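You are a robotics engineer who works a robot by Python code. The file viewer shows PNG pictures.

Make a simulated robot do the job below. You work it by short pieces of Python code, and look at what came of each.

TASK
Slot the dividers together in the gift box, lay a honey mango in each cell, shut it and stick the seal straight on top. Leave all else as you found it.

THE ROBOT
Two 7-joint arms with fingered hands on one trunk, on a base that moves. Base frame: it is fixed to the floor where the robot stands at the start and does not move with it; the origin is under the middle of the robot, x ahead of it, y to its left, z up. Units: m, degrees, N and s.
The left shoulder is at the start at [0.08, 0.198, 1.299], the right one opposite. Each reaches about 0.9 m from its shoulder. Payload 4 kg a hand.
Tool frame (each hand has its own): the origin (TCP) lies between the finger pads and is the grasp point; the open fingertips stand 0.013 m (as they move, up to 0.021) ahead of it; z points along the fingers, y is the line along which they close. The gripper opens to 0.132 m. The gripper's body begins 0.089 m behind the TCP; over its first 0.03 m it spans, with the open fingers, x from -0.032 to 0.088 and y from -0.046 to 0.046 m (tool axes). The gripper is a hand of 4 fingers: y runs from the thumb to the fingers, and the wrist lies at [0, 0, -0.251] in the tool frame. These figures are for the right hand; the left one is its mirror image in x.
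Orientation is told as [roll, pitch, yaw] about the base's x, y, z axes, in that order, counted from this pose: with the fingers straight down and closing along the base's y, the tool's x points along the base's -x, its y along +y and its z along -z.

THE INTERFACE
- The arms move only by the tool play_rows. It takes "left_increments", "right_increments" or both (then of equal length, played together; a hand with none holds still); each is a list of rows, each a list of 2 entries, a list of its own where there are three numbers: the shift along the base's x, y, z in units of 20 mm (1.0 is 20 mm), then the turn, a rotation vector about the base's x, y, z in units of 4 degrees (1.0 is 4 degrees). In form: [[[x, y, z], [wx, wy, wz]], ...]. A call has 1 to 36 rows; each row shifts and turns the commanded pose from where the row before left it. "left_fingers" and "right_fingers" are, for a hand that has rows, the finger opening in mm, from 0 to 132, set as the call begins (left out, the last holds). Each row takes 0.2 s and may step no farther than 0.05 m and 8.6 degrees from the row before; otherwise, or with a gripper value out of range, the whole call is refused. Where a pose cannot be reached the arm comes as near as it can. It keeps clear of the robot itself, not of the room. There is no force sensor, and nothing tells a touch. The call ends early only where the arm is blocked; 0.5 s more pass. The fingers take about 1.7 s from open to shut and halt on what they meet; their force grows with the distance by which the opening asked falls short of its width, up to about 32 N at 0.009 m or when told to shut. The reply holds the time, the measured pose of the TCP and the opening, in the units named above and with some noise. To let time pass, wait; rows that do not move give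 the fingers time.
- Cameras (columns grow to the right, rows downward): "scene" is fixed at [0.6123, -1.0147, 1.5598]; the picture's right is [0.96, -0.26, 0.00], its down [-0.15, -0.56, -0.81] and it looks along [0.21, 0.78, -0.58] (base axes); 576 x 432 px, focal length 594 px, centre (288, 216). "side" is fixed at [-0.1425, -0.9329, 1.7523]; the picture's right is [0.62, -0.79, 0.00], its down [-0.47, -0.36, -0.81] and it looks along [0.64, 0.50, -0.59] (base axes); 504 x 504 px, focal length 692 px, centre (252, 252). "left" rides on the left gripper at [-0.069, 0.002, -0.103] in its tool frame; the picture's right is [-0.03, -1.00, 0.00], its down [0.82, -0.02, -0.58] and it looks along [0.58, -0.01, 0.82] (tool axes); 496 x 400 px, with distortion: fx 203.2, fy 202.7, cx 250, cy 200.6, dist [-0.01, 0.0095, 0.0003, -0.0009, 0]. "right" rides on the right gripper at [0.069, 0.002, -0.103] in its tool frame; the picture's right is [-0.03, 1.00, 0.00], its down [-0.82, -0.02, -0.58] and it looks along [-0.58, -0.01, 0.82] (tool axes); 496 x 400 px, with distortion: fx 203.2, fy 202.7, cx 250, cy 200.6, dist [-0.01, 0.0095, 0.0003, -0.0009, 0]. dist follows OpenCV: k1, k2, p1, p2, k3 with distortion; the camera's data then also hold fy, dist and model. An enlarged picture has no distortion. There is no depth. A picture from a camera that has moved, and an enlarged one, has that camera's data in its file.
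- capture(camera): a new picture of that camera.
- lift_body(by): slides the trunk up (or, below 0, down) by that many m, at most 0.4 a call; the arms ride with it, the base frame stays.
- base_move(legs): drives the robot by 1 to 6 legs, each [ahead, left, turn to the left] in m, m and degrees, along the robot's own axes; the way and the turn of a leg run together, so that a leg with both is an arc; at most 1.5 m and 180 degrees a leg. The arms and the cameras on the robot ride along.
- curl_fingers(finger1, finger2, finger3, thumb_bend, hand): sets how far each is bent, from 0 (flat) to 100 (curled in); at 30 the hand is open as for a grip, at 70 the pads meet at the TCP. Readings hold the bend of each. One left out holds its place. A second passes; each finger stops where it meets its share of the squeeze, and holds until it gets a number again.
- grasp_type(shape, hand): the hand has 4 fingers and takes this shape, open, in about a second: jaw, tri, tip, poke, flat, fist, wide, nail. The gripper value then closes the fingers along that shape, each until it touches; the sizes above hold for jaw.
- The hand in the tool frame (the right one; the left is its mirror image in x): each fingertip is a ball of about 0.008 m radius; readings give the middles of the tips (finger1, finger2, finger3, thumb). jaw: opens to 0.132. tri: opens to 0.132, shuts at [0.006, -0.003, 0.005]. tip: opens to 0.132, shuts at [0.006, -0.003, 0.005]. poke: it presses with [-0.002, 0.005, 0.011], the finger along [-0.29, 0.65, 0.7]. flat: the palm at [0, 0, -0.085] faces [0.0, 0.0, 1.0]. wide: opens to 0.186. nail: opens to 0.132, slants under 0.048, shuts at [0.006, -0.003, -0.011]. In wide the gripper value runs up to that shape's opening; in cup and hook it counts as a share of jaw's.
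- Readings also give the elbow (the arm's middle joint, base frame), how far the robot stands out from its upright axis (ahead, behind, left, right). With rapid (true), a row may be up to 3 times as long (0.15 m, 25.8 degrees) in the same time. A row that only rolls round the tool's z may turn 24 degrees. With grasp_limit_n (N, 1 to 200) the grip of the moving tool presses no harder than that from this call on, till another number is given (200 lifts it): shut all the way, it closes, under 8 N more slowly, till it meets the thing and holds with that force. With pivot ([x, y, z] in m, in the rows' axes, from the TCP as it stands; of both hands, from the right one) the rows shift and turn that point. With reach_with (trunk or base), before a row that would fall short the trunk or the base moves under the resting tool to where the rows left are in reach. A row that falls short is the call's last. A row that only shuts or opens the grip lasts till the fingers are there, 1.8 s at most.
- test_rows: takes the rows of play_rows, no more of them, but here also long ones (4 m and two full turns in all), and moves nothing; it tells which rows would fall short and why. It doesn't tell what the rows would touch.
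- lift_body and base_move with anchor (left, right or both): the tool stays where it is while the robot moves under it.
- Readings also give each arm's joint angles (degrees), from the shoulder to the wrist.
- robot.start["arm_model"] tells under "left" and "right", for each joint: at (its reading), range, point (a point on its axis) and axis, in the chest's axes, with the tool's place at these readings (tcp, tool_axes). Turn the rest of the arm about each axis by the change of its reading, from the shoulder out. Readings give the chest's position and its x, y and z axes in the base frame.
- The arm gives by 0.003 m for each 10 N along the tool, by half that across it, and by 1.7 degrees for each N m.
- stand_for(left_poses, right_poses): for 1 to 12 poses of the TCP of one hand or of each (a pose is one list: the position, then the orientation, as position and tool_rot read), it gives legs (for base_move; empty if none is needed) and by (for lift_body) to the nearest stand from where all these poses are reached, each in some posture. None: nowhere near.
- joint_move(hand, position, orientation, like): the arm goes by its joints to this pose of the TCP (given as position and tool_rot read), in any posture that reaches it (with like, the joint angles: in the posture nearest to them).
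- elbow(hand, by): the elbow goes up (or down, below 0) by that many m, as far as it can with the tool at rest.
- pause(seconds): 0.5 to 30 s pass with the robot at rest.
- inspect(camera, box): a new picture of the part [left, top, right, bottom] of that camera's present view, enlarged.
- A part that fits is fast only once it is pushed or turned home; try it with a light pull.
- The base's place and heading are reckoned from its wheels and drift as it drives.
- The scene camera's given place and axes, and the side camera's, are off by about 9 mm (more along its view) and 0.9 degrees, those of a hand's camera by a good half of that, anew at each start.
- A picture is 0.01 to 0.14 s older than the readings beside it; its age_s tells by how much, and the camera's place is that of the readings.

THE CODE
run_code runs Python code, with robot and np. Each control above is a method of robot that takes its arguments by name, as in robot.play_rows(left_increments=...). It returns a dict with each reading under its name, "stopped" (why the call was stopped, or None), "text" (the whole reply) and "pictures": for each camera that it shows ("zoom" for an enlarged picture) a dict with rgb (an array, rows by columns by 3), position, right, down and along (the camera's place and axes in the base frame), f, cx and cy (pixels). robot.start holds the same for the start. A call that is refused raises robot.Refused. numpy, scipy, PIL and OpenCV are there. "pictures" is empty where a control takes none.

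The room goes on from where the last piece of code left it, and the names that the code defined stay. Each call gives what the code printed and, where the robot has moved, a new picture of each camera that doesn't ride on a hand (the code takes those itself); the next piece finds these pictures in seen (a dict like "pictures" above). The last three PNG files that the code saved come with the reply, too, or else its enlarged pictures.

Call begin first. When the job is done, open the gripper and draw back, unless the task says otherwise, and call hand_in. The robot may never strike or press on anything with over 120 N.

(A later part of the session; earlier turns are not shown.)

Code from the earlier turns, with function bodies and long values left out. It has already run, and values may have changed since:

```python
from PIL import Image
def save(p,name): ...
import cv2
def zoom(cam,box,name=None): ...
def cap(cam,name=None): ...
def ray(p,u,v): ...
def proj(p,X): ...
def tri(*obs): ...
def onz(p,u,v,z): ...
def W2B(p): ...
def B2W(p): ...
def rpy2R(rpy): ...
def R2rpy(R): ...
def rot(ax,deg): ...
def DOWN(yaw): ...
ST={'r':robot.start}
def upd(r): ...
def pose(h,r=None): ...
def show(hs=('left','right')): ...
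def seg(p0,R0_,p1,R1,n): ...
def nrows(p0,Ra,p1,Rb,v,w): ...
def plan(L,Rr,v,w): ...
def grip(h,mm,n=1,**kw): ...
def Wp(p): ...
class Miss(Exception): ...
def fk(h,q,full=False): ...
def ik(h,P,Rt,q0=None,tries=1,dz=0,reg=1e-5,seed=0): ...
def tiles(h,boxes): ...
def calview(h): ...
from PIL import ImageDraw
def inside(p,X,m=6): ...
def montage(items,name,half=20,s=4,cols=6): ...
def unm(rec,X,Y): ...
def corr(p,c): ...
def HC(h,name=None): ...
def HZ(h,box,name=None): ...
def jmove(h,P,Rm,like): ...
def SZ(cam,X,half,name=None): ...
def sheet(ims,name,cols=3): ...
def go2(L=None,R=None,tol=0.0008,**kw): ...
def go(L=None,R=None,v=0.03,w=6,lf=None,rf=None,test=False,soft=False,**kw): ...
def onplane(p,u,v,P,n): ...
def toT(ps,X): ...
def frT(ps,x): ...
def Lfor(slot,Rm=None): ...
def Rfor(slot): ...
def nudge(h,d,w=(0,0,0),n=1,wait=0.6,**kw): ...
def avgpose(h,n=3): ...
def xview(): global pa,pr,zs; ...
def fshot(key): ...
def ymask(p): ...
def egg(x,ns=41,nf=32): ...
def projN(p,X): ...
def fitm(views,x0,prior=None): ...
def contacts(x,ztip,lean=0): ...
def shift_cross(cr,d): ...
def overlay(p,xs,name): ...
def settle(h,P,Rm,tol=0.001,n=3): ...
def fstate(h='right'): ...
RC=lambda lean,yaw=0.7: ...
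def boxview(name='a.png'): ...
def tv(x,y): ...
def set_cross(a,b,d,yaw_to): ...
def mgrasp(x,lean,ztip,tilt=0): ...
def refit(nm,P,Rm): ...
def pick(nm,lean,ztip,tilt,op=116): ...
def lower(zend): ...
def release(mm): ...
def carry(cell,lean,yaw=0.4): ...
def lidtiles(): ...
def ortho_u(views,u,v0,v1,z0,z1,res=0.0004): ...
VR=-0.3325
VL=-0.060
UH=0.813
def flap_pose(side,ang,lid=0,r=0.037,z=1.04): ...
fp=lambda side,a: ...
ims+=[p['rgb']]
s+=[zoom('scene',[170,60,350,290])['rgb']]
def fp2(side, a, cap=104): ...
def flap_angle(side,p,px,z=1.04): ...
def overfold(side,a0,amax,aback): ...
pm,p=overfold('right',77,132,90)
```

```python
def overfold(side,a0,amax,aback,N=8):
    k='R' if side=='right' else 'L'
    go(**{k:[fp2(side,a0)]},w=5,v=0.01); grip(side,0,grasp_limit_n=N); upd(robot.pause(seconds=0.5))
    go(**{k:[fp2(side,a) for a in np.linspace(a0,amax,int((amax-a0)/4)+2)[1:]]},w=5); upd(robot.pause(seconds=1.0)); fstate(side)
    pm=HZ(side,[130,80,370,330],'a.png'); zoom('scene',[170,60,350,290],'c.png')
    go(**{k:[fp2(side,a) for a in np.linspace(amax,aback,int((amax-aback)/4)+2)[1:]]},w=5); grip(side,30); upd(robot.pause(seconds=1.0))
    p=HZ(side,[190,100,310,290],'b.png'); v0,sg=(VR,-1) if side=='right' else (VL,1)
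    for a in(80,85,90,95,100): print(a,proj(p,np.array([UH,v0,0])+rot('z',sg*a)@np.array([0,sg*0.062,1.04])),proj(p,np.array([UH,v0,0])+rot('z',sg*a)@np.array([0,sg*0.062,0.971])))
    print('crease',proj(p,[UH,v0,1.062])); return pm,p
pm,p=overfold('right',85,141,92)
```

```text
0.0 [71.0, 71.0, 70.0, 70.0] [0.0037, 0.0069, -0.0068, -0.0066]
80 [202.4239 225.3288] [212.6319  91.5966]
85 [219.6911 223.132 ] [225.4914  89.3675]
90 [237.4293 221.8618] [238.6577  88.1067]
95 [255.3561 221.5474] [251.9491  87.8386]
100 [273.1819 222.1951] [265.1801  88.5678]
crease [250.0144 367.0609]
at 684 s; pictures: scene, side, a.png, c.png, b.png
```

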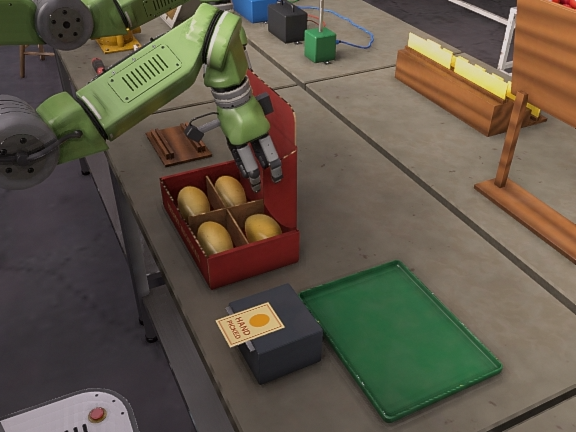

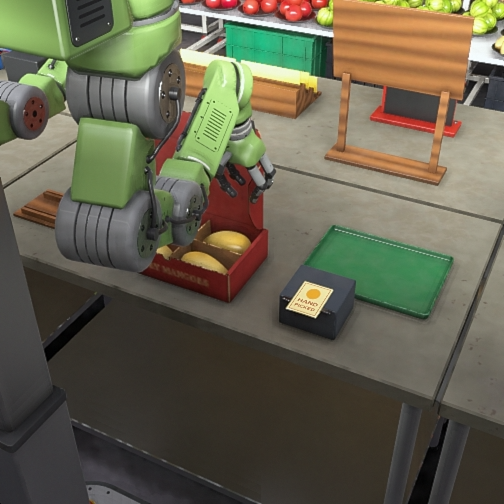

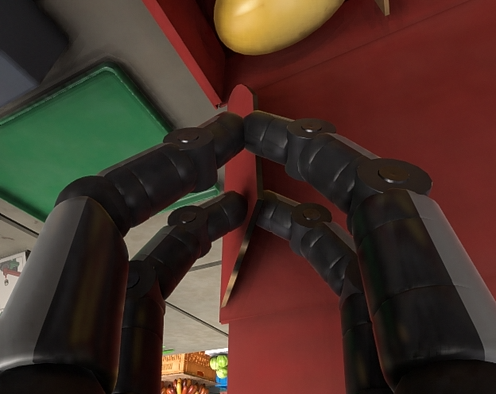

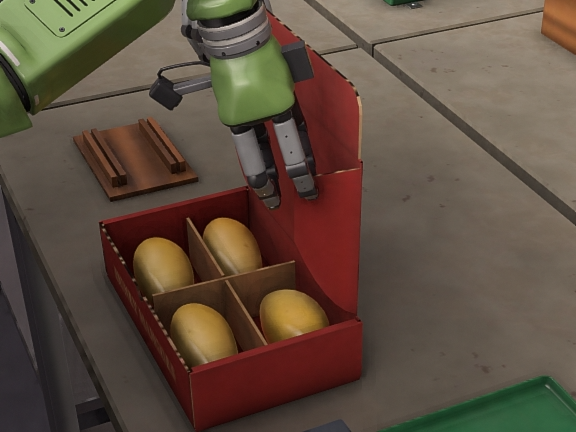

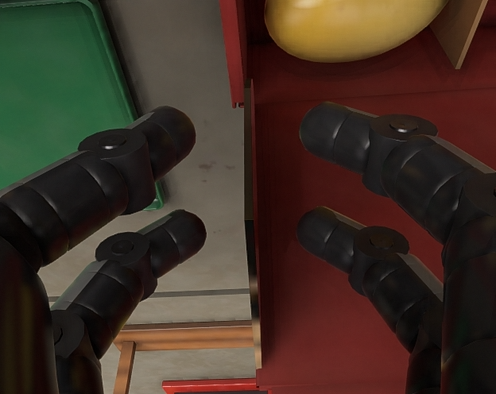

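```python
grip('right',0,grasp_limit_n=4); upd(robot.pause(seconds=0.5)); fstate()
grip('left',30); upd(robot.pause(seconds=0.5))
go(L=[fp('left',0)],v=0.01); settle('left',*fp('left',0))
p=HZ('left',[190,100,310,290],'a.png')
print(proj(p,[UH,VL+0.062,1.04]),proj(p,[UH,VL+0.062,0.971]),'crease',proj(p,[UH,VL,1.062]))
```

```text
0.0 [71.0, 70.0, 71.0, 70.0] [0.0073, 0.009, -0.0053, -0.0062]
[245.6295 229.5632] [247.8496  88.8931] crease [241.4783 378.4538]
at 691 s; pictures: scene, side, a.png
```

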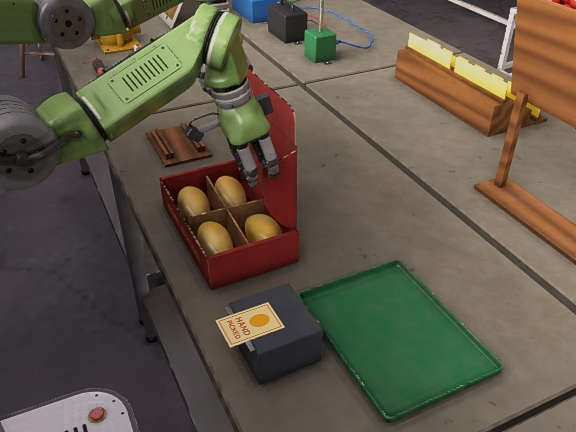

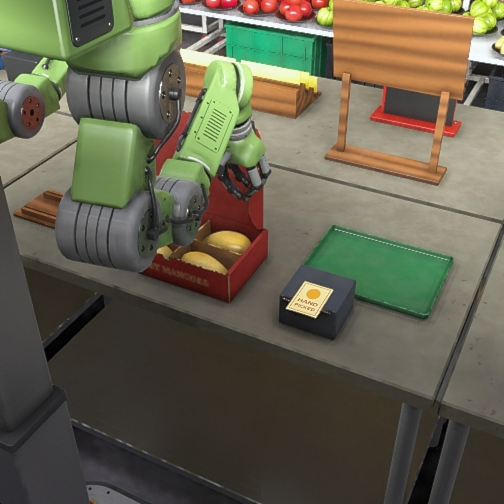

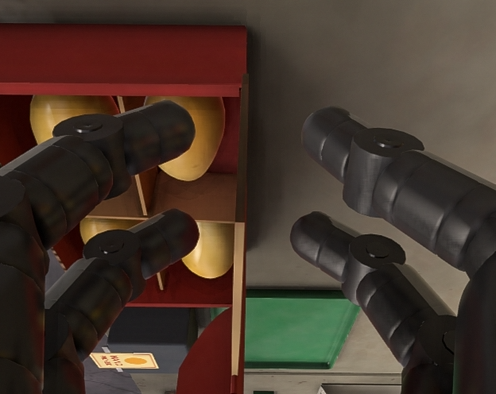

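```python
VL=-0.0585
go(L=[fp2('left',a) for a in np.linspace(0,139,30)],w=5,test=True)
pm,p=overfold('left',0,139,92); show()
```

```text
every row is in reach
0.0001 [71.0, 72.0, 69.0, 71.0] [0.0043, 0.0036, -0.01, -0.0074]
80 [282.7161 231.0516] [275.3946  90.4404]
85 [264.4125 228.7672] [261.9689  88.1371]
90 [245.6506 227.4435] [248.2469  86.8442]
95 [226.7387 227.1117] [234.4215  86.5871]
100 [207.991  227.7777] [220.6893  87.3697]
crease [235.7194 377.6403]
left W [ 0.7465 -0.0595  1.0336] rpyW [   0.2   14.9 -178.1] w 0.0294 j [-9.4, -31.9, 85.0, 56.9, 36.4, -117.1, -39.8] elb [ 0.3828 -0.0121  1.206 ]
right W [ 0.746  -0.3286  1.0338] rpyW [ -0.1 -14.8  -2.1] w 0.0 j [-11.0, -30.8, 83.9, 57.0, 36.0, -117.4, -38.5] elb [ 0.3839 -0.3819  1.2087]
t 706.7 base [0.269, -0.1529, 10.1] chest [ 0.2408 -0.1962  1.4224]
at 707 s; pictures: scene, side, a.png, c.png, b.png
```

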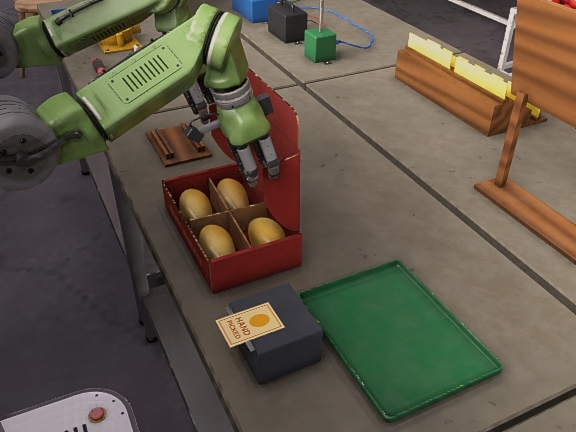

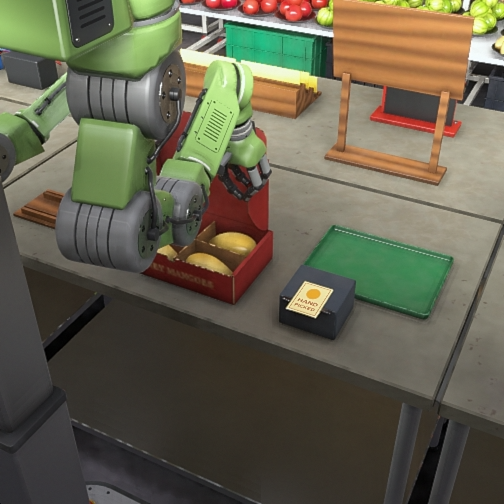

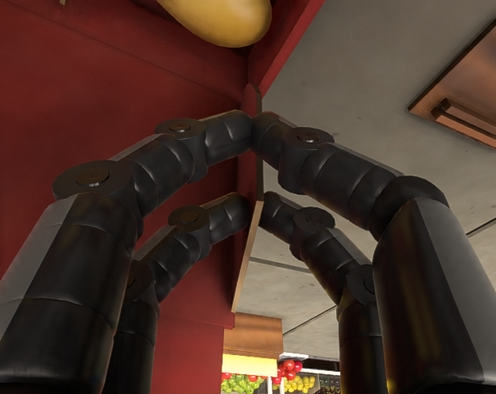

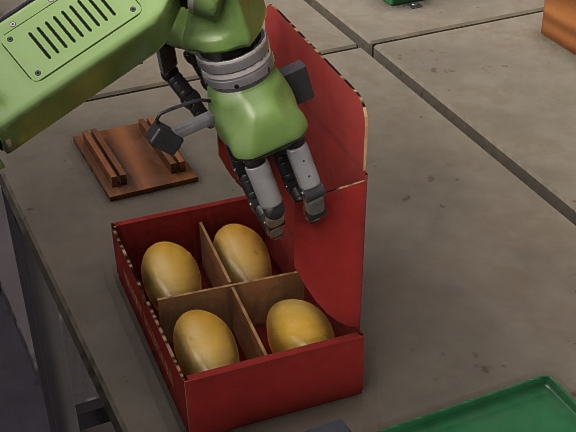

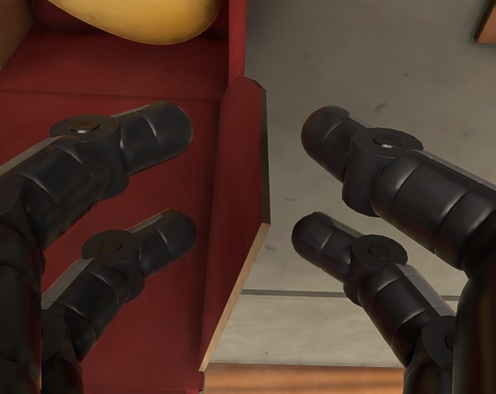

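```python
grip('right',30); upd(robot.pause(seconds=1.0))
pL_=HZ('left',[170,110,330,330],'a.png'); pR_=HZ('right',[170,110,330,330],'b.png')
print('L',proj(pL_,[UH,VL,1.062]),proj(pL_,[UH,VL,1.068]),'R',proj(pR_,[UH,VR,1.062]),proj(pR_,[UH,VR,1.068]))
```

```text
L [237.0523 308.1565] [236.6086 323.0425] R [253.0042 299.8132] [253.2726 313.8298]
at 709 s; pictures: scene, side, a.png, b.png
```

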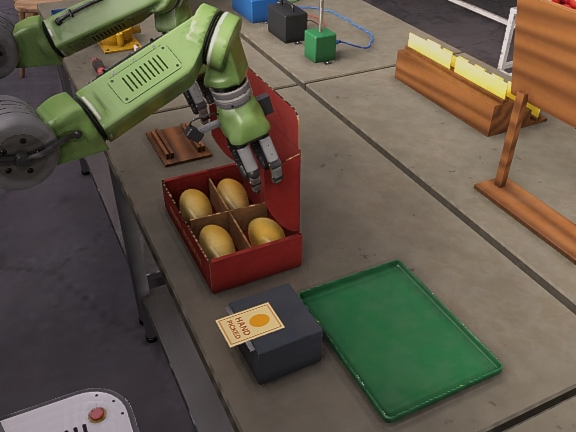

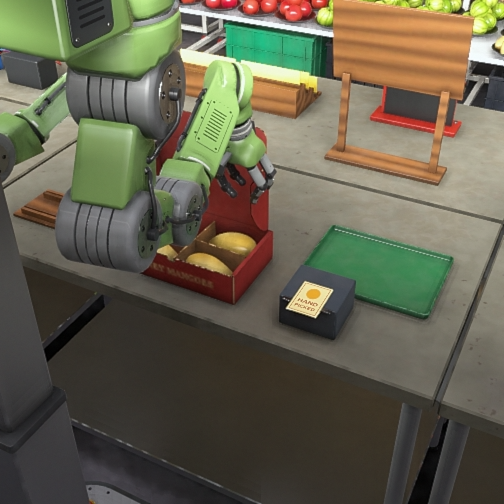

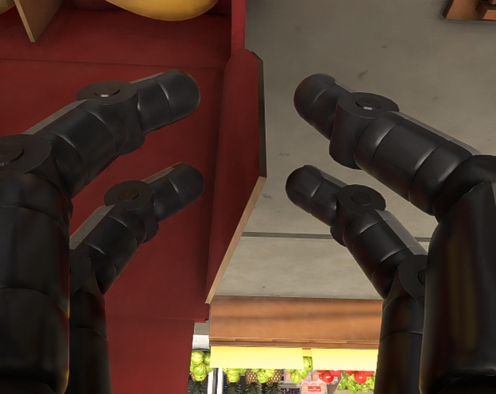

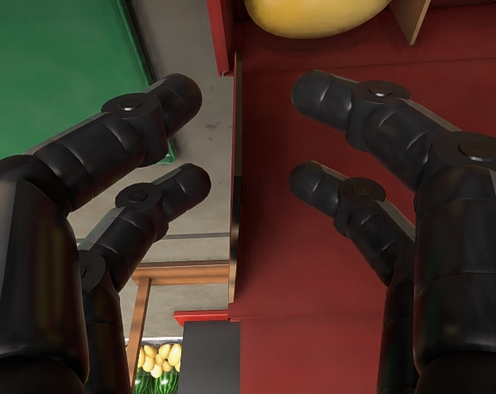

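```python
cL=onplane(pL_,208,318,[UH,0,0],np.array([1.,0,0]));cR=onplane(pR_,231,319,[UH,0,0],np.array([1.,0,0]));print(cL,cR,onz(pL_,208,318,1.068),onz(pR_,231,319,1.068))
tL=onz(pL_,263,178,1.04);tR=onz(pR_,238,176,1.04);print(tL,tR)
VL=cL[1];VR=cR[1]
print(flap_angle('left',pL_,(263,178)),flap_angle('right',pR_,(238,176)), VL-VR)
```

```text
[ 0.813  -0.0704  1.0663] [ 0.813  -0.3421  1.0699] [ 0.8073 -0.0701  1.068 ] [ 0.8193 -0.3428  1.068 ]
[ 0.7502 -0.0528  1.04  ] [ 0.7512 -0.3342  1.04  ]
(np.float64(74.27594766956281), np.float64(0.06522355731202076)) (np.float64(97.28690547642145), np.float64(0.06227194483194787)) 0.27171346435661603
at 709 s; pictures: none, as the robot has not moved
```

```python
def gripboth(lf,rf,**kw): return upd(robot.play_rows(left_increments=[[[0,0,0],[0,0,0]]],right_increments=[[[0,0,0],[0,0,0]]],left_fingers=lf,right_fingers=rf,**kw))
go(L=fp2('left',76),R=fp2('right',97),w=5,v=0.01); settle('left',*fp2('left',76)); settle('right',*fp2('right',97))
gripboth(0,0,grasp_limit_n=8); upd(robot.pause(seconds=0.5))
aL=np.linspace(76,137,17)[1:]; aR=np.linspace(97,126,17)[1:]
go(L=[fp2('left',a) for a in aL],R=[fp2('right',a) for a in aR],w=5,test=True)
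go(L=[fp2('left',a) for a in aL],R=[fp2('right',a) for a in aR],w=5); upd(robot.pause(seconds=1)); fstate('left');fstate()
s=zoom('scene',[170,60,350,290],'c.png')
aL=np.linspace(137,93,12)[1:]; aR=np.linspace(126,93,12)[1:]
go(L=[fp2('left',a) for a in aL],R=[fp2('right',a) for a in aR],w=5); gripboth(30,30); upd(robot.pause(seconds=1))
pL_=HZ('left',[170,110,330,330],'a.png'); pR_=HZ('right',[170,110,330,330],'b.png')
```

```text
every row is in reach
0.0001 [71.0, 71.0, 70.0, 70.0] [0.0056, 0.006, -0.0097, -0.0055]
0.0 [71.0, 70.0, 71.0, 70.0] [0.0063, 0.0083, -0.0073, -0.0044]
at 726 s; pictures: scene, side, c.png, a.png, b.png
```

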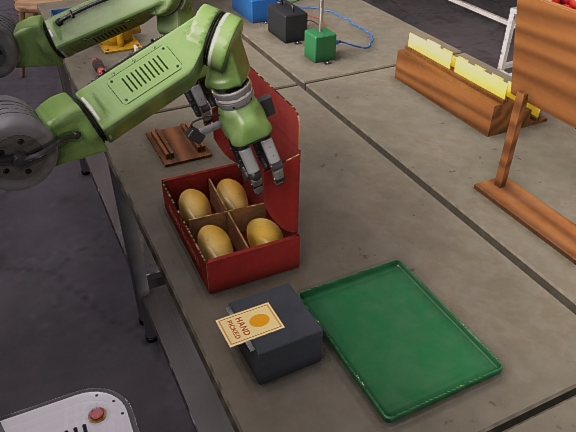

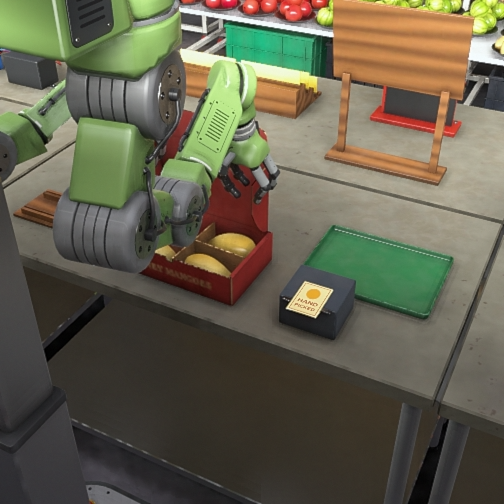

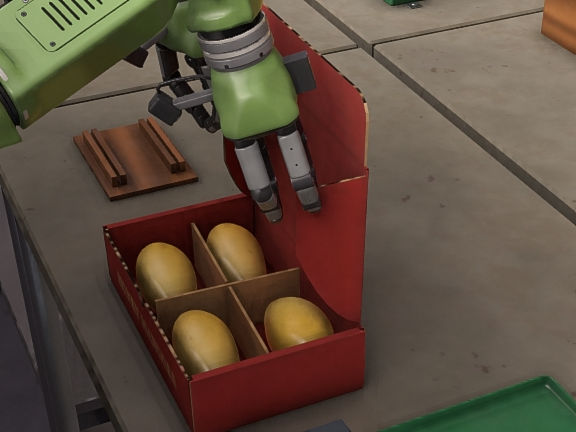

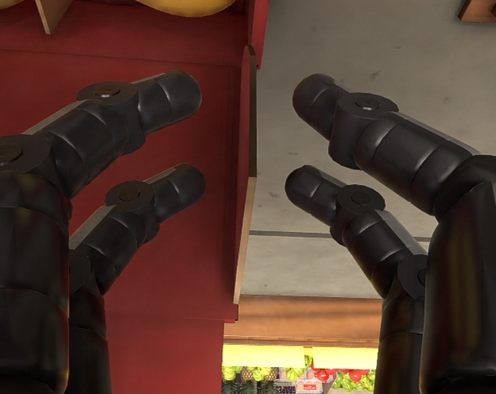

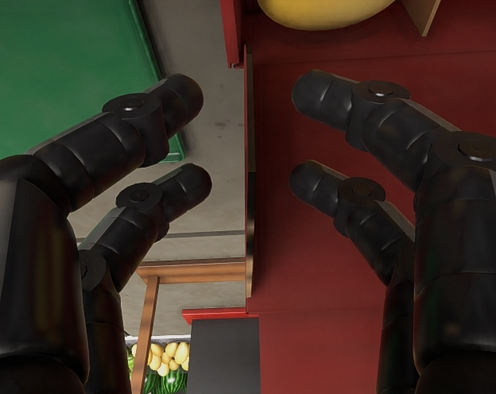

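```python
cL=onplane(pL_,237,320,[UH,0,0],np.array([1.,0,0]));cR=onplane(pR_,248,313,[UH,0,0],np.array([1.,0,0]));print(cL,cR,onz(pL_,237,320,1.068),onz(pR_,248,313,1.068))
tL=onz(pL_,253,178,1.04);tR=onz(pR_,251,172,1.04);print(tL,tR)
pl0,Rl0=pose('left');pr0,Rr0=pose('right')
go(L=(pl0+[-0.045,0,0.01],Rl0),R=(pr0+[-0.045,0,0.01],Rr0),v=0.01)
go(L=([0.70,-0.04,1.03],DOWN(180)),R=([0.70,-0.36,1.03],DOWN(0)),lf=100,rf=100); upd(robot.pause(seconds=1.0))
LA=HZ('left',[100,20,400,320],'a.png');RA=HZ('right',[100,20,400,320],'b.png'); show()
```

```text
[ 0.813  -0.0718  1.0682] [ 0.813  -0.3431  1.0687] [ 0.8138 -0.0718  1.068 ] [ 0.8154 -0.3433  1.068 ]
[ 0.7523 -0.0702  1.04  ] [ 0.7502 -0.3371  1.04  ]
left W [ 0.6997 -0.04    1.0318] rpyW [  -0.2    0.2 -179.9] w 0.0983 j [-6.0, -30.3, 92.3, 46.7, 53.0, -139.0, -30.5] elb [ 0.4019 -0.011   1.2208]
right W [ 0.6989 -0.3602  1.0316] rpyW [-0.3 -0.4 -0.2] w 0.0996 j [-5.6, -30.3, 91.8, 47.4, 53.1, -139.2, -31.1] elb [ 0.3962 -0.3877  1.2203]
t 729.7 base [0.269, -0.1529, 10.1] chest [ 0.2389 -0.1963  1.4105]
at 730 s; pictures: scene, side, a.png, b.png
```

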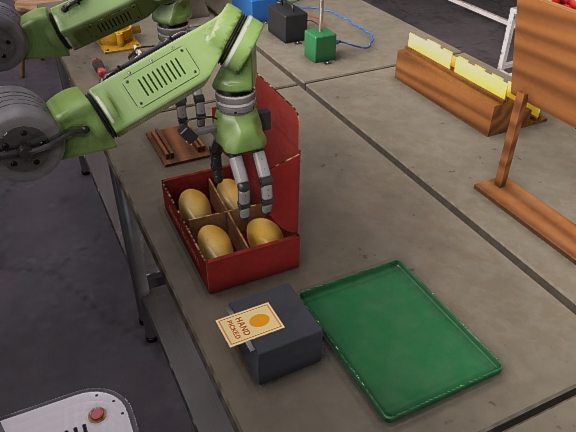

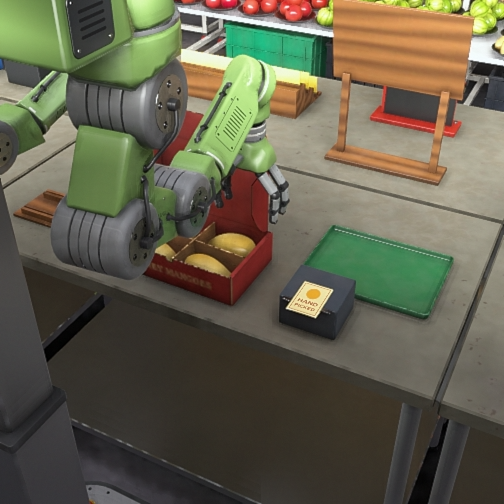

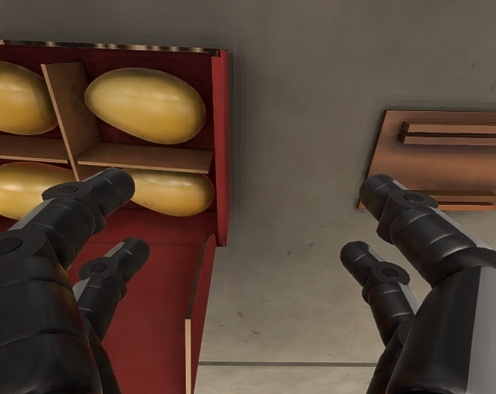

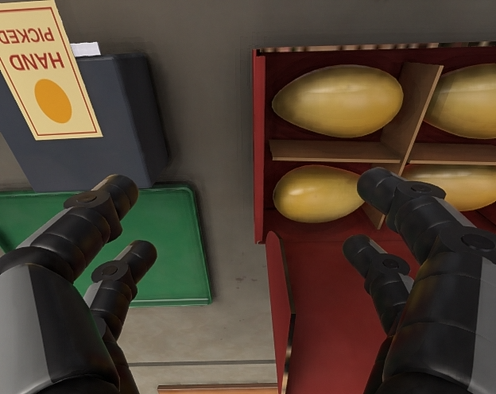

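```python
q1=HZ('left',[200,35,283,102]);q2=HZ('left',[195,175,278,242]);q3=HZ('right',[225,30,308,97]);q4=HZ('right',[225,175,308,242])
sheet([np.clip(q['rgb'].astype(float)**0.8*3.3,0,255).astype(np.uint8) for q in(q1,q2,q3,q4)],'a.png',2)
```

```text
at 730 s; pictures: a.png
```

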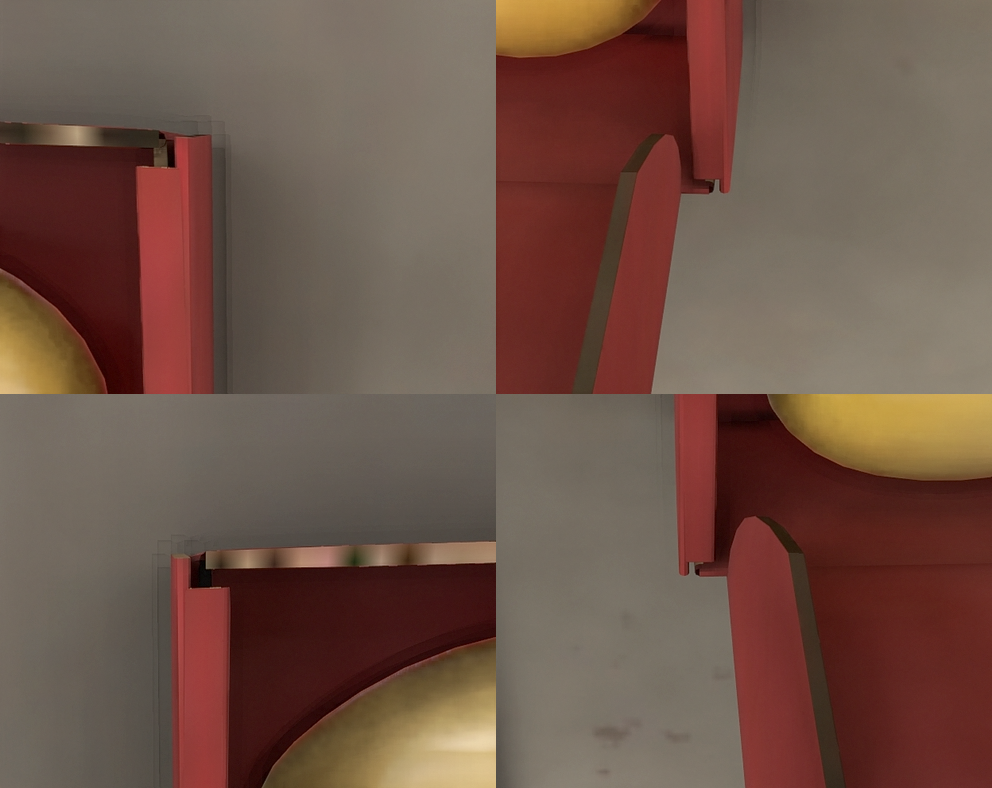

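```python
ZT=0.895
FLo=onz(q1,191,137,ZT);BLo=onz(q2,727-496,192,ZT);FRo=onz(q3,173,557-394,ZT);BRo=onz(q4,680-496,575-394,ZT)
FLi=onz(q1,137,168,ZT);BLi=onz(q2,694-496,180,ZT);FRi=onz(q3,230,588-394,ZT);BRi=onz(q4,714-496,562-394,ZT)
print('outer',FLo,BLo,FRo,BRo);print('inner',FLi,BLi,FRi,BRi)
print('front wall inner',onz(q1,80,146,ZT),onz(q3,400,564-394,ZT))
psi=np.degrees(np.arctan2((BLo+BRo-FLo-FRo)[1],(BLo+BRo-FLo-FRo)[0]));print('yaw',psi,np.degrees(np.arctan2(-(FLo+BLo-FRo-BRo)[0],(FLo+BLo-FRo-BRo)[1])))
print('left flap lower corner',onz(q2,631-496,171,0.971),'right',onz(q4,797-496,553-394,0.971))
```

```text
outer [ 0.6349 -0.0588  0.895 ] [ 0.8153 -0.0608  0.895 ] [ 0.6295 -0.3548  0.895 ] [ 0.8105 -0.3558  0.895 ]
inner [ 0.6393 -0.0678  0.895 ] [ 0.8118 -0.0689  0.895 ] [ 0.634  -0.3453  0.895 ] [ 0.8067 -0.3472  0.895 ]
front wall inner [ 0.6366 -0.0769  0.895 ] [ 0.6316 -0.317   0.895 ]
yaw -0.49191684495154625 -0.9913060231269855
left flap lower corner [ 0.7527 -0.0706  0.971 ] right [ 0.7488 -0.3366  0.971 ]
at 730 s; pictures: none, as the robot has not moved
```

```python
VR=-0.3435;VL=-0.0718;UH=0.8125
P,Rm=fp2('right',95)
go(R=(P+[-0.05,0,0.01],Rm),rf=30); grip('right',30); go(R=(P,Rm),v=0.01); settle('right',P,Rm)
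grip('right',0,grasp_limit_n=4); upd(robot.pause(seconds=0.5))
go(R=[fp2('right',a) for a in(93,91,89,87)],w=5); upd(robot.pause(seconds=1)); grip('right',30); upd(robot.pause(seconds=1))
pR_=HZ('right',[200,120,300,300],'b.png')
for a in(85,90,95): print(a,proj(pR_,np.array([UH,VR,0])+rot('z',-a)@np.array([0,-0.062,1.04])),proj(pR_,np.array([UH,VR,0])+rot('z',-a)@np.array([0,-0.062,0.971])))
print(proj(pR_,[UH,VR,1.062]))
```

```text
OFF right [ 0.0016 -0.0009 -0.0031] 0.5
85 [243.7013 190.6084] [243.1146  49.1513]
90 [262.5118 190.3251] [257.1071  48.9218]
95 [281.1827 191.0429] [271.0162  49.7375]
[254.696  342.3167]
at 741 s; pictures: scene, side, b.png
```

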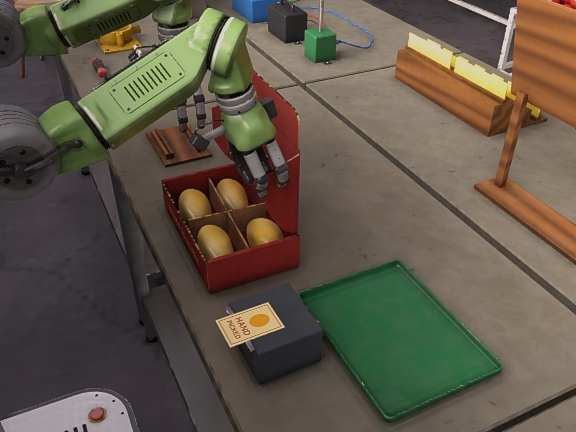

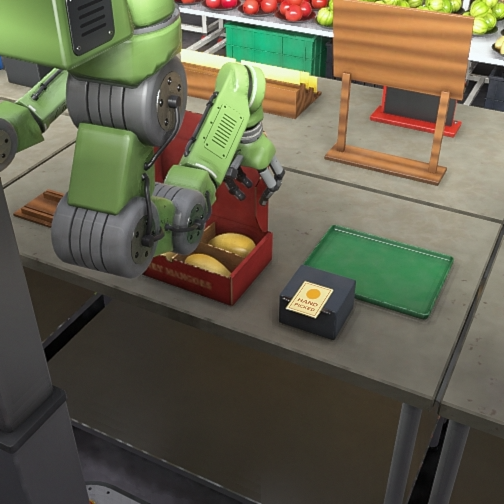

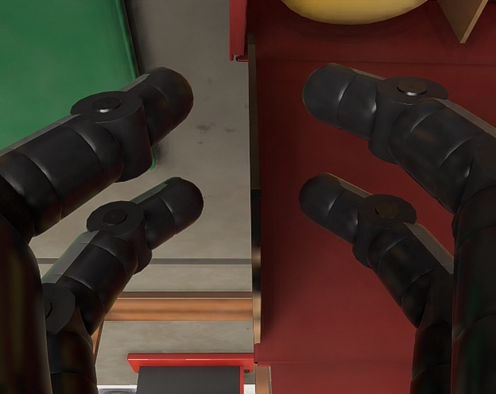

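```python
grip('right',0,grasp_limit_n=4); upd(robot.pause(seconds=0.5))
go(R=[fp2('right',a) for a in(89,91)],w=5); settle('right',*fp2('right',91)); grip('right',30); upd(robot.pause(seconds=1))
pR_=HZ('right',[200,120,300,300],'b.png')
for a in(85,90,95): print(a,proj(pR_,np.array([UH,VR,0])+rot('z',-a)@np.array([0,-0.062,1.04])),proj(pR_,np.array([UH,VR,0])+rot('z',-a)@np.array([0,-0.062,0.971])))
print(proj(pR_,[UH,VR,1.062]))
# reach check for the tuck fold
def tuck_pose(phi,hand_ang,v=-0.245,r=0.052,cu=0.8148,cz=1.068):
    T=np.array([cu-r*np.sin(np.radians(phi)),v,cz+r*np.cos(np.radians(phi))]); Rm=rot('z',-0.7)@rot('y',-hand_ang)@DOWN(-90)
    return T-Rm@np.array([0,0,0.005]),Rm
for back in(0,0.05,0.09):
  for dz in(0,):
    q=[-10,0,70,30,50,-130,50];out=[]
    for phi,ha in((0,10),(30,35),(60,55),(90,70),(100,78)):
        P,Rm=tuck_pose(phi,ha); q,e=ik('right',P+[back,0,0],Rm,q0=q,dz=dz); print(back,phi,np.round(q),round(e,4))
```

```text
85 [236.2738 188.1431] [237.5834  50.0766]
90 [254.6518 187.0464] [251.3028  49.0023]
95 [273.1163 186.9452] [265.0864  48.9594]
[260.6677 338.0146]
0 0 [ -18.    6.   81.   28.   47. -135.   68.] 0.0
0 30 [ -25.  -25.   77.   71.   22. -111.   57.] 0.0
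0 60 [-32. -40.  64.  91.  -6. -80.  55.] 0.0
0 90 [-37. -41.  50.  94. -34. -57.  67.] 0.0
0 100 [-38. -38.  41.  94. -51. -49.  79.] 0.0
0.05 0 [ -17.   21.   67.   24.   44. -130.   63.] 0.0
0.05 30 [ -22.  -12.   70.   65.   22. -109.   54.] 0.0
0.05 60 [-28. -28.  59.  85.  -2. -79.  50.] 0.0
0.05 90 [-31. -31.  46.  89. -28. -54.  59.] 0.0
0.05 100 [-32. -28.  38.  89. -47. -44.  71.] 0.0
0.09 0 [ -16.   35.   54.   21.   41. -124.   59.] 0.0
0.09 30 [ -20.   -0.   61.   61.   23. -107.   52.] 0.0
0.09 60 [-25. -18.  53.  81.  -0. -78.  47.] 0.0
0.09 90 [-27. -22.  42.  85. -25. -52.  54.] 0.0
0.09 100 [-28. -20.  34.  86. -43. -41.  65.] 0.0
at 746 s; pictures: scene, side, b.png
```

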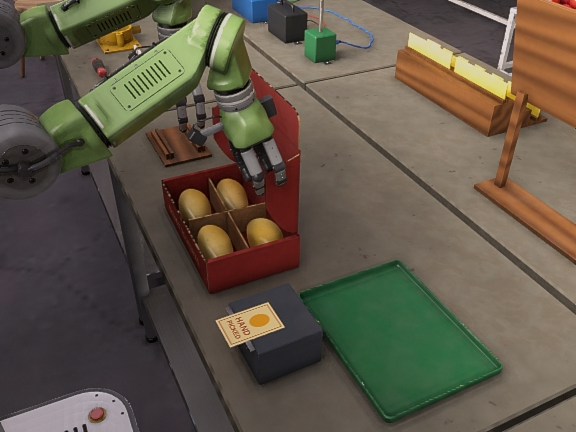

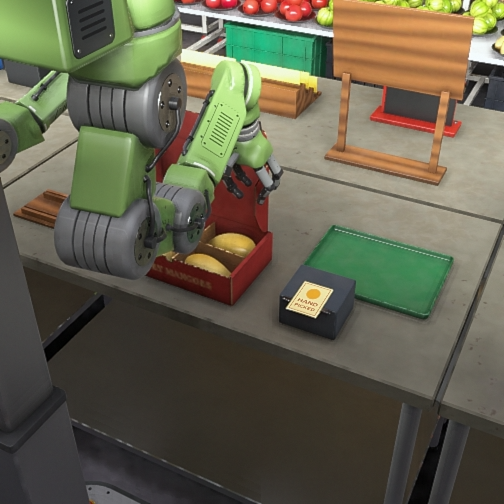

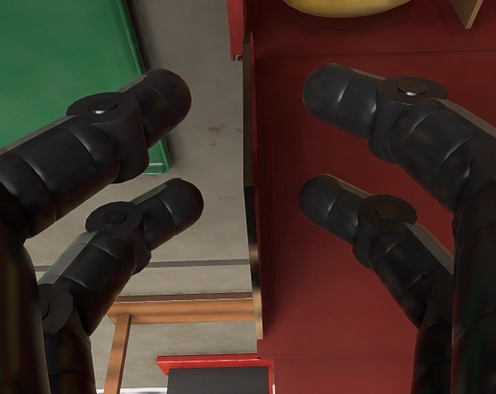

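```python
pr0,Rr0=pose('right')
go(R=(pr0+[-0.05,0,0.01],Rr0),v=0.01)
go(L=([0.72,0.08,1.03],rot('x',-20)@DOWN(150)),R=([0.72,-0.43,1.05],DOWN(0)),lf=132,rf=30)
upd(robot.base_move(legs=[[-0.08,0,0]])); show()
LOBS=([0.73,0.10,1.0],rot('x',-50)@DOWN(90))
go(L=LOBS,w=8,test=True)
go(L=LOBS,R=([0.68,-0.30,1.08],rot('y',-10)@DOWN(-90)),w=8); upd(robot.pause(seconds=0.6)); show()
LA=HC('left','a.png')
```

```text
left W [0.6336 0.0797 1.0337] rpyW [ 17.6  10.2 151.4] w 0.1321 j [22.9, -15.1, 85.1, 35.1, 78.9, -146.1, -77.7] elb [0.356  0.048  1.2166]
right W [ 0.6345 -0.4297  1.0536] rpyW [ 0.1 -0.2  0.2] w 0.0307 j [4.9, -23.3, 92.7, 41.6, 57.3, -144.3, -38.2] elb [ 0.3423 -0.4078  1.2266]
t 751.8 base [0.1926, -0.167, 9.6] chest [ 0.1528 -0.1968  1.4077]
every row is in reach
OFF left [ 0.0059 -0.0002 -0.0047] 0.3
OFF right [ 0.0041 -0.0017 -0.0038] 0.2
left W [0.7359 0.0998 0.9949] rpyW [ 0.4 50.1 90.2] w 0.1321 j [30.7, 39.7, 28.4, 13.5, 94.9, -136.4, -155.7] elb [0.4799 0.1399 1.2381]
right W [ 0.6843 -0.3014  1.0761] rpyW [ 10.   -0.1 -89.8] w 0.0307 j [-13.2, -18.4, 92.1, 42.0, 47.6, -134.1, 61.8] elb [ 0.3536 -0.3693  1.2275]
t 756.1 base [0.1921, -0.1638, 10.0] chest [ 0.1636 -0.1958  1.3972]
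at 756 s; pictures: scene, side, a.png
```

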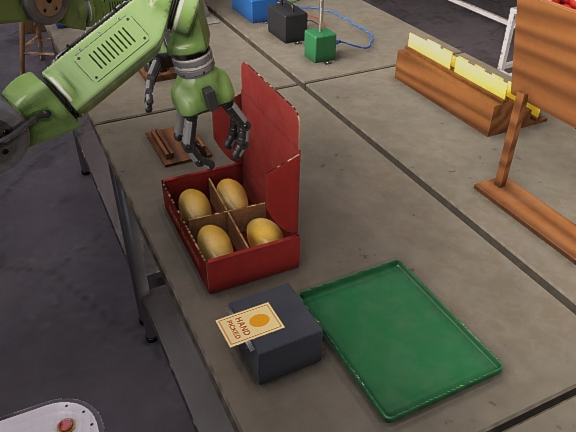

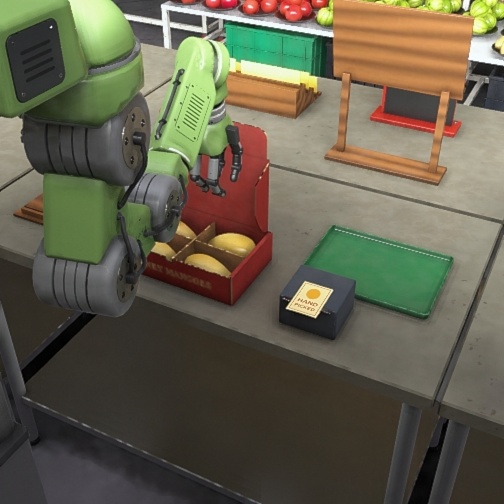

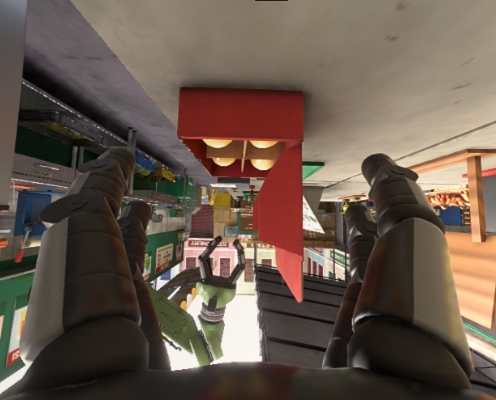

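```python
def profile(name='a.png',v=-0.072,u0=0.56,u1=0.88,z0=0.80,z1=1.16,res=0.0005,h='left',ret=False):
    p=HC(h); cs=np.array([proj(p,[u,v,z]) for u in(u0,u1) for z in(z0,z1)])
    x0,y0=np.clip(cs.min(0),0,[490,394]).astype(int);x1,y1=np.clip(cs.max(0),6,[496,400]).astype(int);xm=(x0+x1)//2;ym=(y0+y1)//2
    views=[HZ(h,[int(a) for a in b]) for b in([x0,y0,xm+3,ym+3],[xm-3,y0,x1,ym+3],[x0,ym-3,xm+3,y1],[xm-3,ym-3,x1,y1])]
    us=np.arange(u0,u1,res);zs=np.arange(z1,z0,-res);Z,U=np.meshgrid(zs,us,indexing='ij');X=np.stack([U,0*Z+v,Z],-1).reshape(-1,3)
    o=np.zeros((*Z.shape,3),np.uint8)
    for q in views:
        c=projN(q,X).reshape(*Z.shape,2).astype(np.float32)-0.5;H,Wd=q['rgb'].shape[:2];m=(c[...,0]>0)&(c[...,0]<Wd-1)&(c[...,1]>0)&(c[...,1]<H-1)
        o[m]=cv2.remap(q['rgb'],c[...,0],c[...,1],cv2.INTER_LINEAR)[m]
    im=Image.fromarray(np.clip(o.astype(float)**0.8*3.3,0,255).astype(np.uint8));d=ImageDraw.Draw(im)
    for u_ in np.arange(np.ceil(u0/0.02)*0.02,u1,0.02): x=(u_-u0)/res;d.line([(x,0),(x,8)],fill=(0,255,255));d.text((x-10,9),f'{u_:.2f}',fill=(0,255,255))
    for z_ in np.arange(np.ceil(z0/0.02)*0.02,z1,0.02): y=(z1-z_)/res;d.line([(0,y),(8,y)],fill=(0,255,255));d.text((10,y-5),f'{z_:.2f}',fill=(0,255,255))
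    if name: im.save(name)
    return np.array(im)
upd(robot.lift_body(by=1.425-ST['r']['chest position'][2]))
P,Rm=tuck_pose(0,8)
go(R=[([0.72,-0.27,1.165],Rm),([P[0]-0.003,P[1],1.165],Rm)],v=0.02,w=5); upd(robot.pause(seconds=1)); show()
profile('a.png'); p=HZ('right',[130,40,370,330],'b.png'); print(proj(p,[0.8148,-0.245,1.134]),proj(p,[0.8155,-0.18,1.134]),proj(p,[0.814,-0.30,1.134]))
```

```text
left W [0.7371 0.1001 1.0223] rpyW [ 0.4 50.1 90.2] w 0.1321 j [30.7, 38.9, 30.6, 12.5, 95.4, -137.0, -155.0] elb [0.4787 0.1414 1.2636]
right W [ 0.8114 -0.2456  1.1646] rpyW [  8.1   0.3 -90.8] w 0.0307 j [-15.6, 33.5, 60.7, 18.9, 46.9, -133.0, 64.5] elb [ 0.489  -0.3275  1.329 ]
t 761.0 base [0.1921, -0.1638, 10.0] chest [ 0.1638 -0.1949  1.4197]
[244.8431 174.608 ] [238.6981  32.9629] [247.7764 249.3399]
at 761 s; pictures: scene, side, a.png, b.png
```

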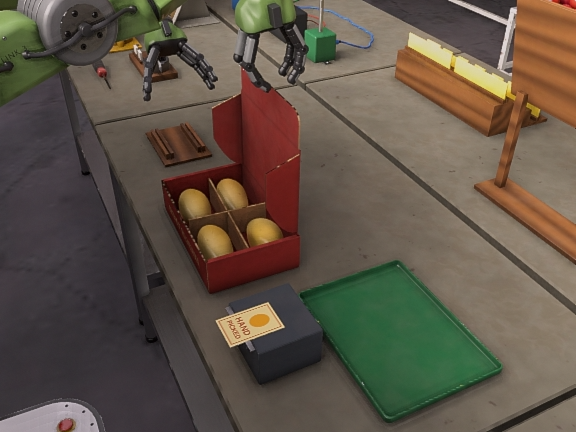

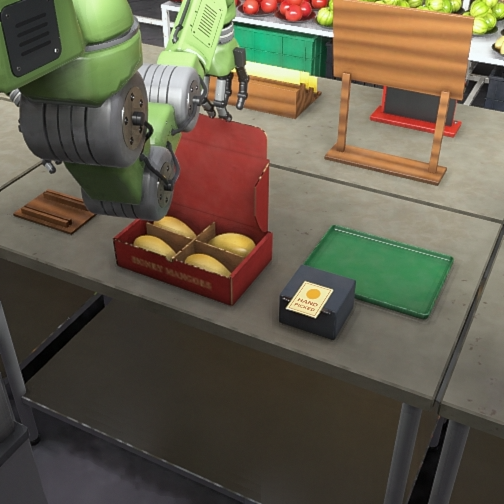

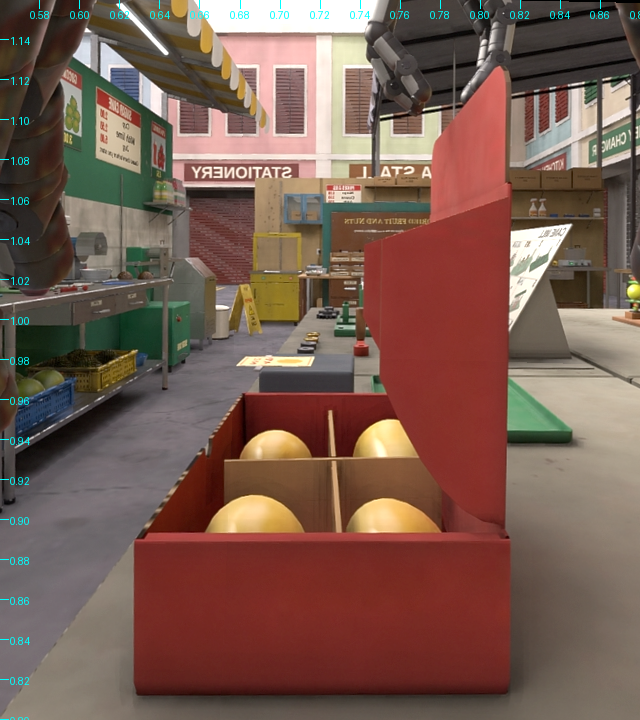

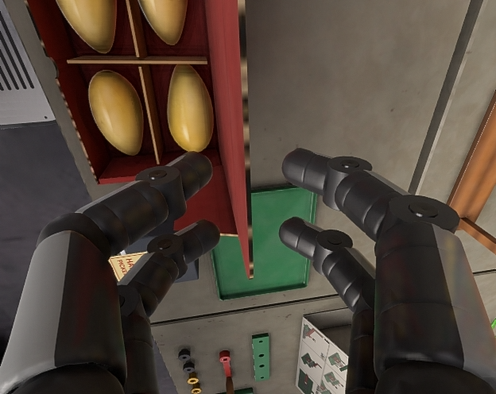

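```python
def ha(phi): return float(np.interp(phi,[0,10,35,60,100,110],[5,18,38,55,80,86]))
tp=lambda phi: tuck_pose(phi,ha(phi),cu=0.815)
P,Rm=tp(0); go(R=(P+[0.001,0,0],Rm),v=0.008); settle('right',P+[0.001,0,0],Rm)
grip('right',0,grasp_limit_n=22); upd(robot.pause(seconds=0.5)); fstate()
go(R=[tp(a) for a in np.arange(2.5,101,2.5)[1::2]],w=7,test=True)
go(R=[tp(a) for a in np.arange(2.5,36,2.5)],w=5); upd(robot.pause(seconds=0.6)); fstate(); show(['right'])
profile('a.png'); p=HZ('right',[130,40,370,330],'b.png')
```

```text
0.0001 [71.0, 71.0, 71.0, 70.0] [0.0052, 0.0064, -0.0065, -0.0067]
every row is in reach
OFF right [-0.0013  0.001   0.0053] 0.5
0.0005 [70.0, 70.0, 71.0, 70.0] [0.0075, 0.0082, -0.0057, -0.0063]
right W [ 0.781  -0.244   1.1198] rpyW [ 37.5   0.2 -90.8] w 0.0005 j [-21.4, -9.8, 68.3, 61.7, 18.7, -102.0, 50.8] elb [ 0.3638 -0.3462  1.1995]
t 773.4 base [0.1921, -0.1638, 10.0] chest [ 0.1628 -0.1948  1.4197]
at 773 s; pictures: scene, side, a.png, b.png
```

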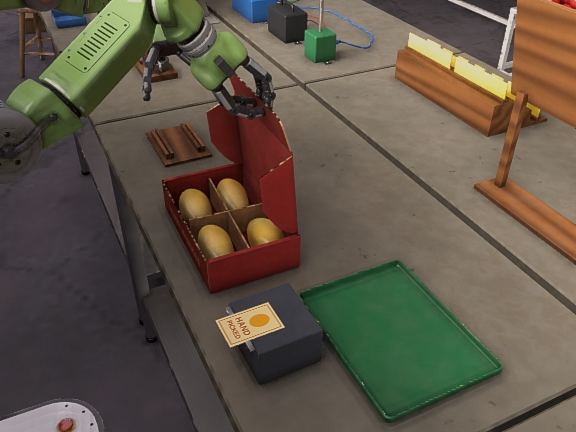

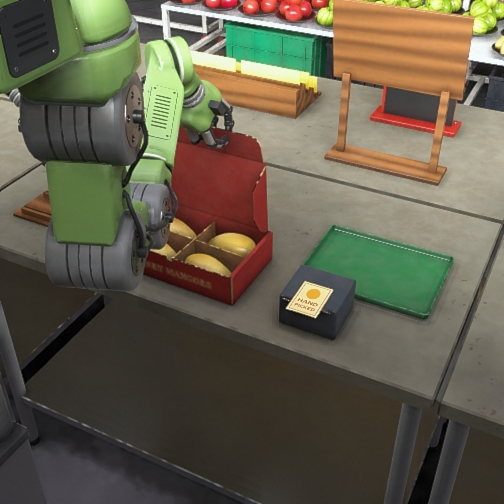

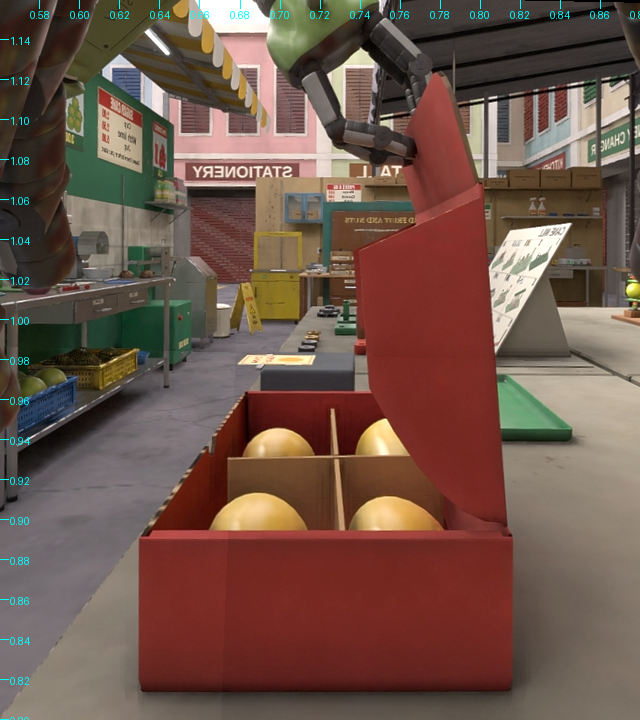

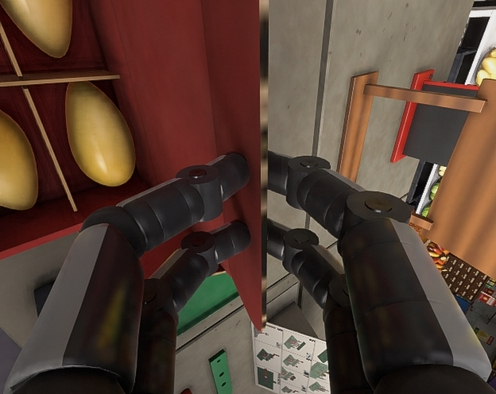

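```python
def relrows(h,poses,**kw):
    rows=[]
    for (p0,Ra),(p1,Rb) in zip(poses[:-1],poses[1:]): rows+=seg(p0,Ra,p1,Rb,1)
    r=upd(robot.play_rows(**{h+'_increments':rows},**kw)); 
    extra=[l for l in r['text'].split('\n') if not l.startswith(('t:','left_','right_','trunk travel','robot x','stands out','chest ')) and 'joints allow' not in l]
    if extra: print(extra)
    upd(robot.pause(seconds=0.6)); print('err',pose(h)[0]-poses[-1][0])
relrows('right',[tp(a) for a in np.arange(35,71,2.5)]); fstate(); show(['right'])
profile('a.png'); p=HZ('right',[130,40,370,330],'b.png')
```

```text
err [0.0007 0.0012 0.0079]
0.0007 [71.0, 71.0, 71.0, 70.0] [0.0056, 0.0066, -0.0057, -0.0065]
right W [ 0.7625 -0.2438  1.0961] rpyW [ 61.8   0.2 -90.3] w 0.0007 j [-26.9, -26.5, 55.6, 81.7, -11.2, -64.8, 48.7] elb [ 0.2697 -0.3766  1.1411]
t 777.3 base [0.1921, -0.1638, 10.0] chest [ 0.1614 -0.195   1.4198]
at 777 s; pictures: scene, side, a.png, b.png
```

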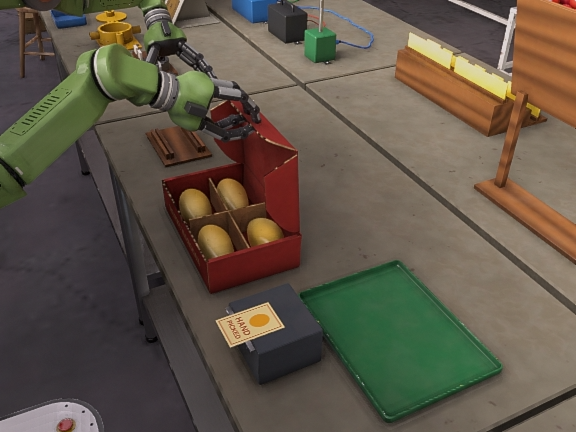

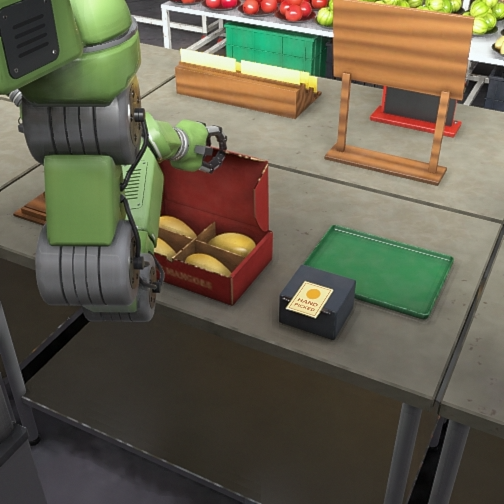

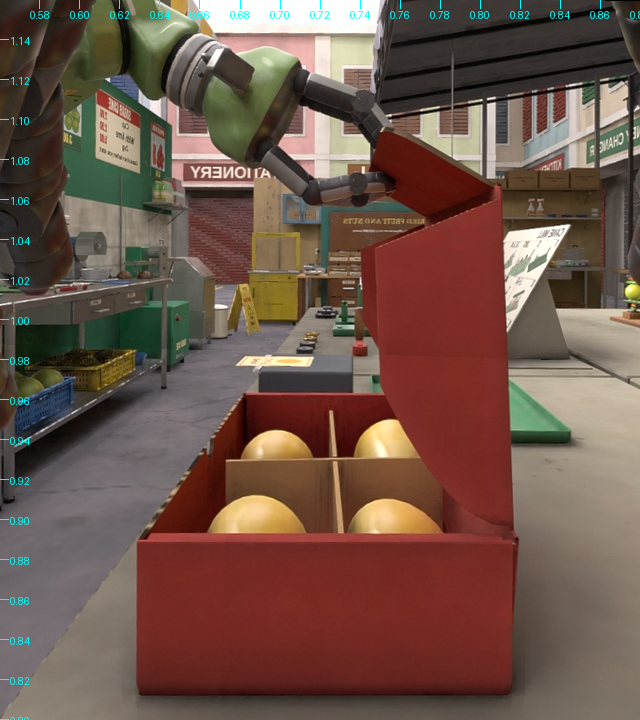

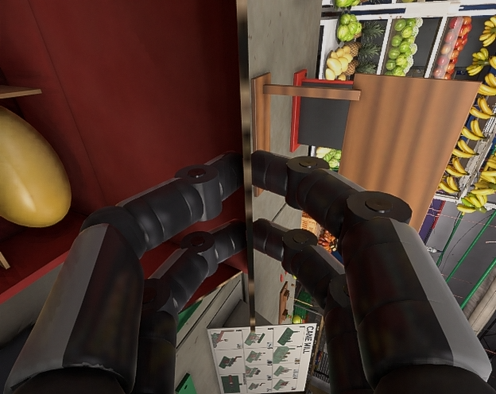

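```python
relrows('right',[tp(a) for a in np.arange(70,106,2.5)]); fstate(); show(['right'])
profile('a.png'); p=HZ('right',[130,40,370,330],'b.png')
```

```text
err [0.0004 0.0021 0.0069]
0.0007 [72.0, 71.0, 70.0, 69.0] [0.0055, 0.0054, -0.0066, -0.0074]
right W [ 0.7602 -0.2429  1.0621] rpyW [ 83.6   0.3 -90.3] w 0.0007 j [-29.4, -21.3, 31.0, 84.6, -61.1, -36.2, 80.5] elb [ 0.2413 -0.396   1.1016]
t 781.1 base [0.1921, -0.1638, 10.0] chest [ 0.1617 -0.1945  1.4198]
at 781 s; pictures: scene, side, a.png, b.png
```

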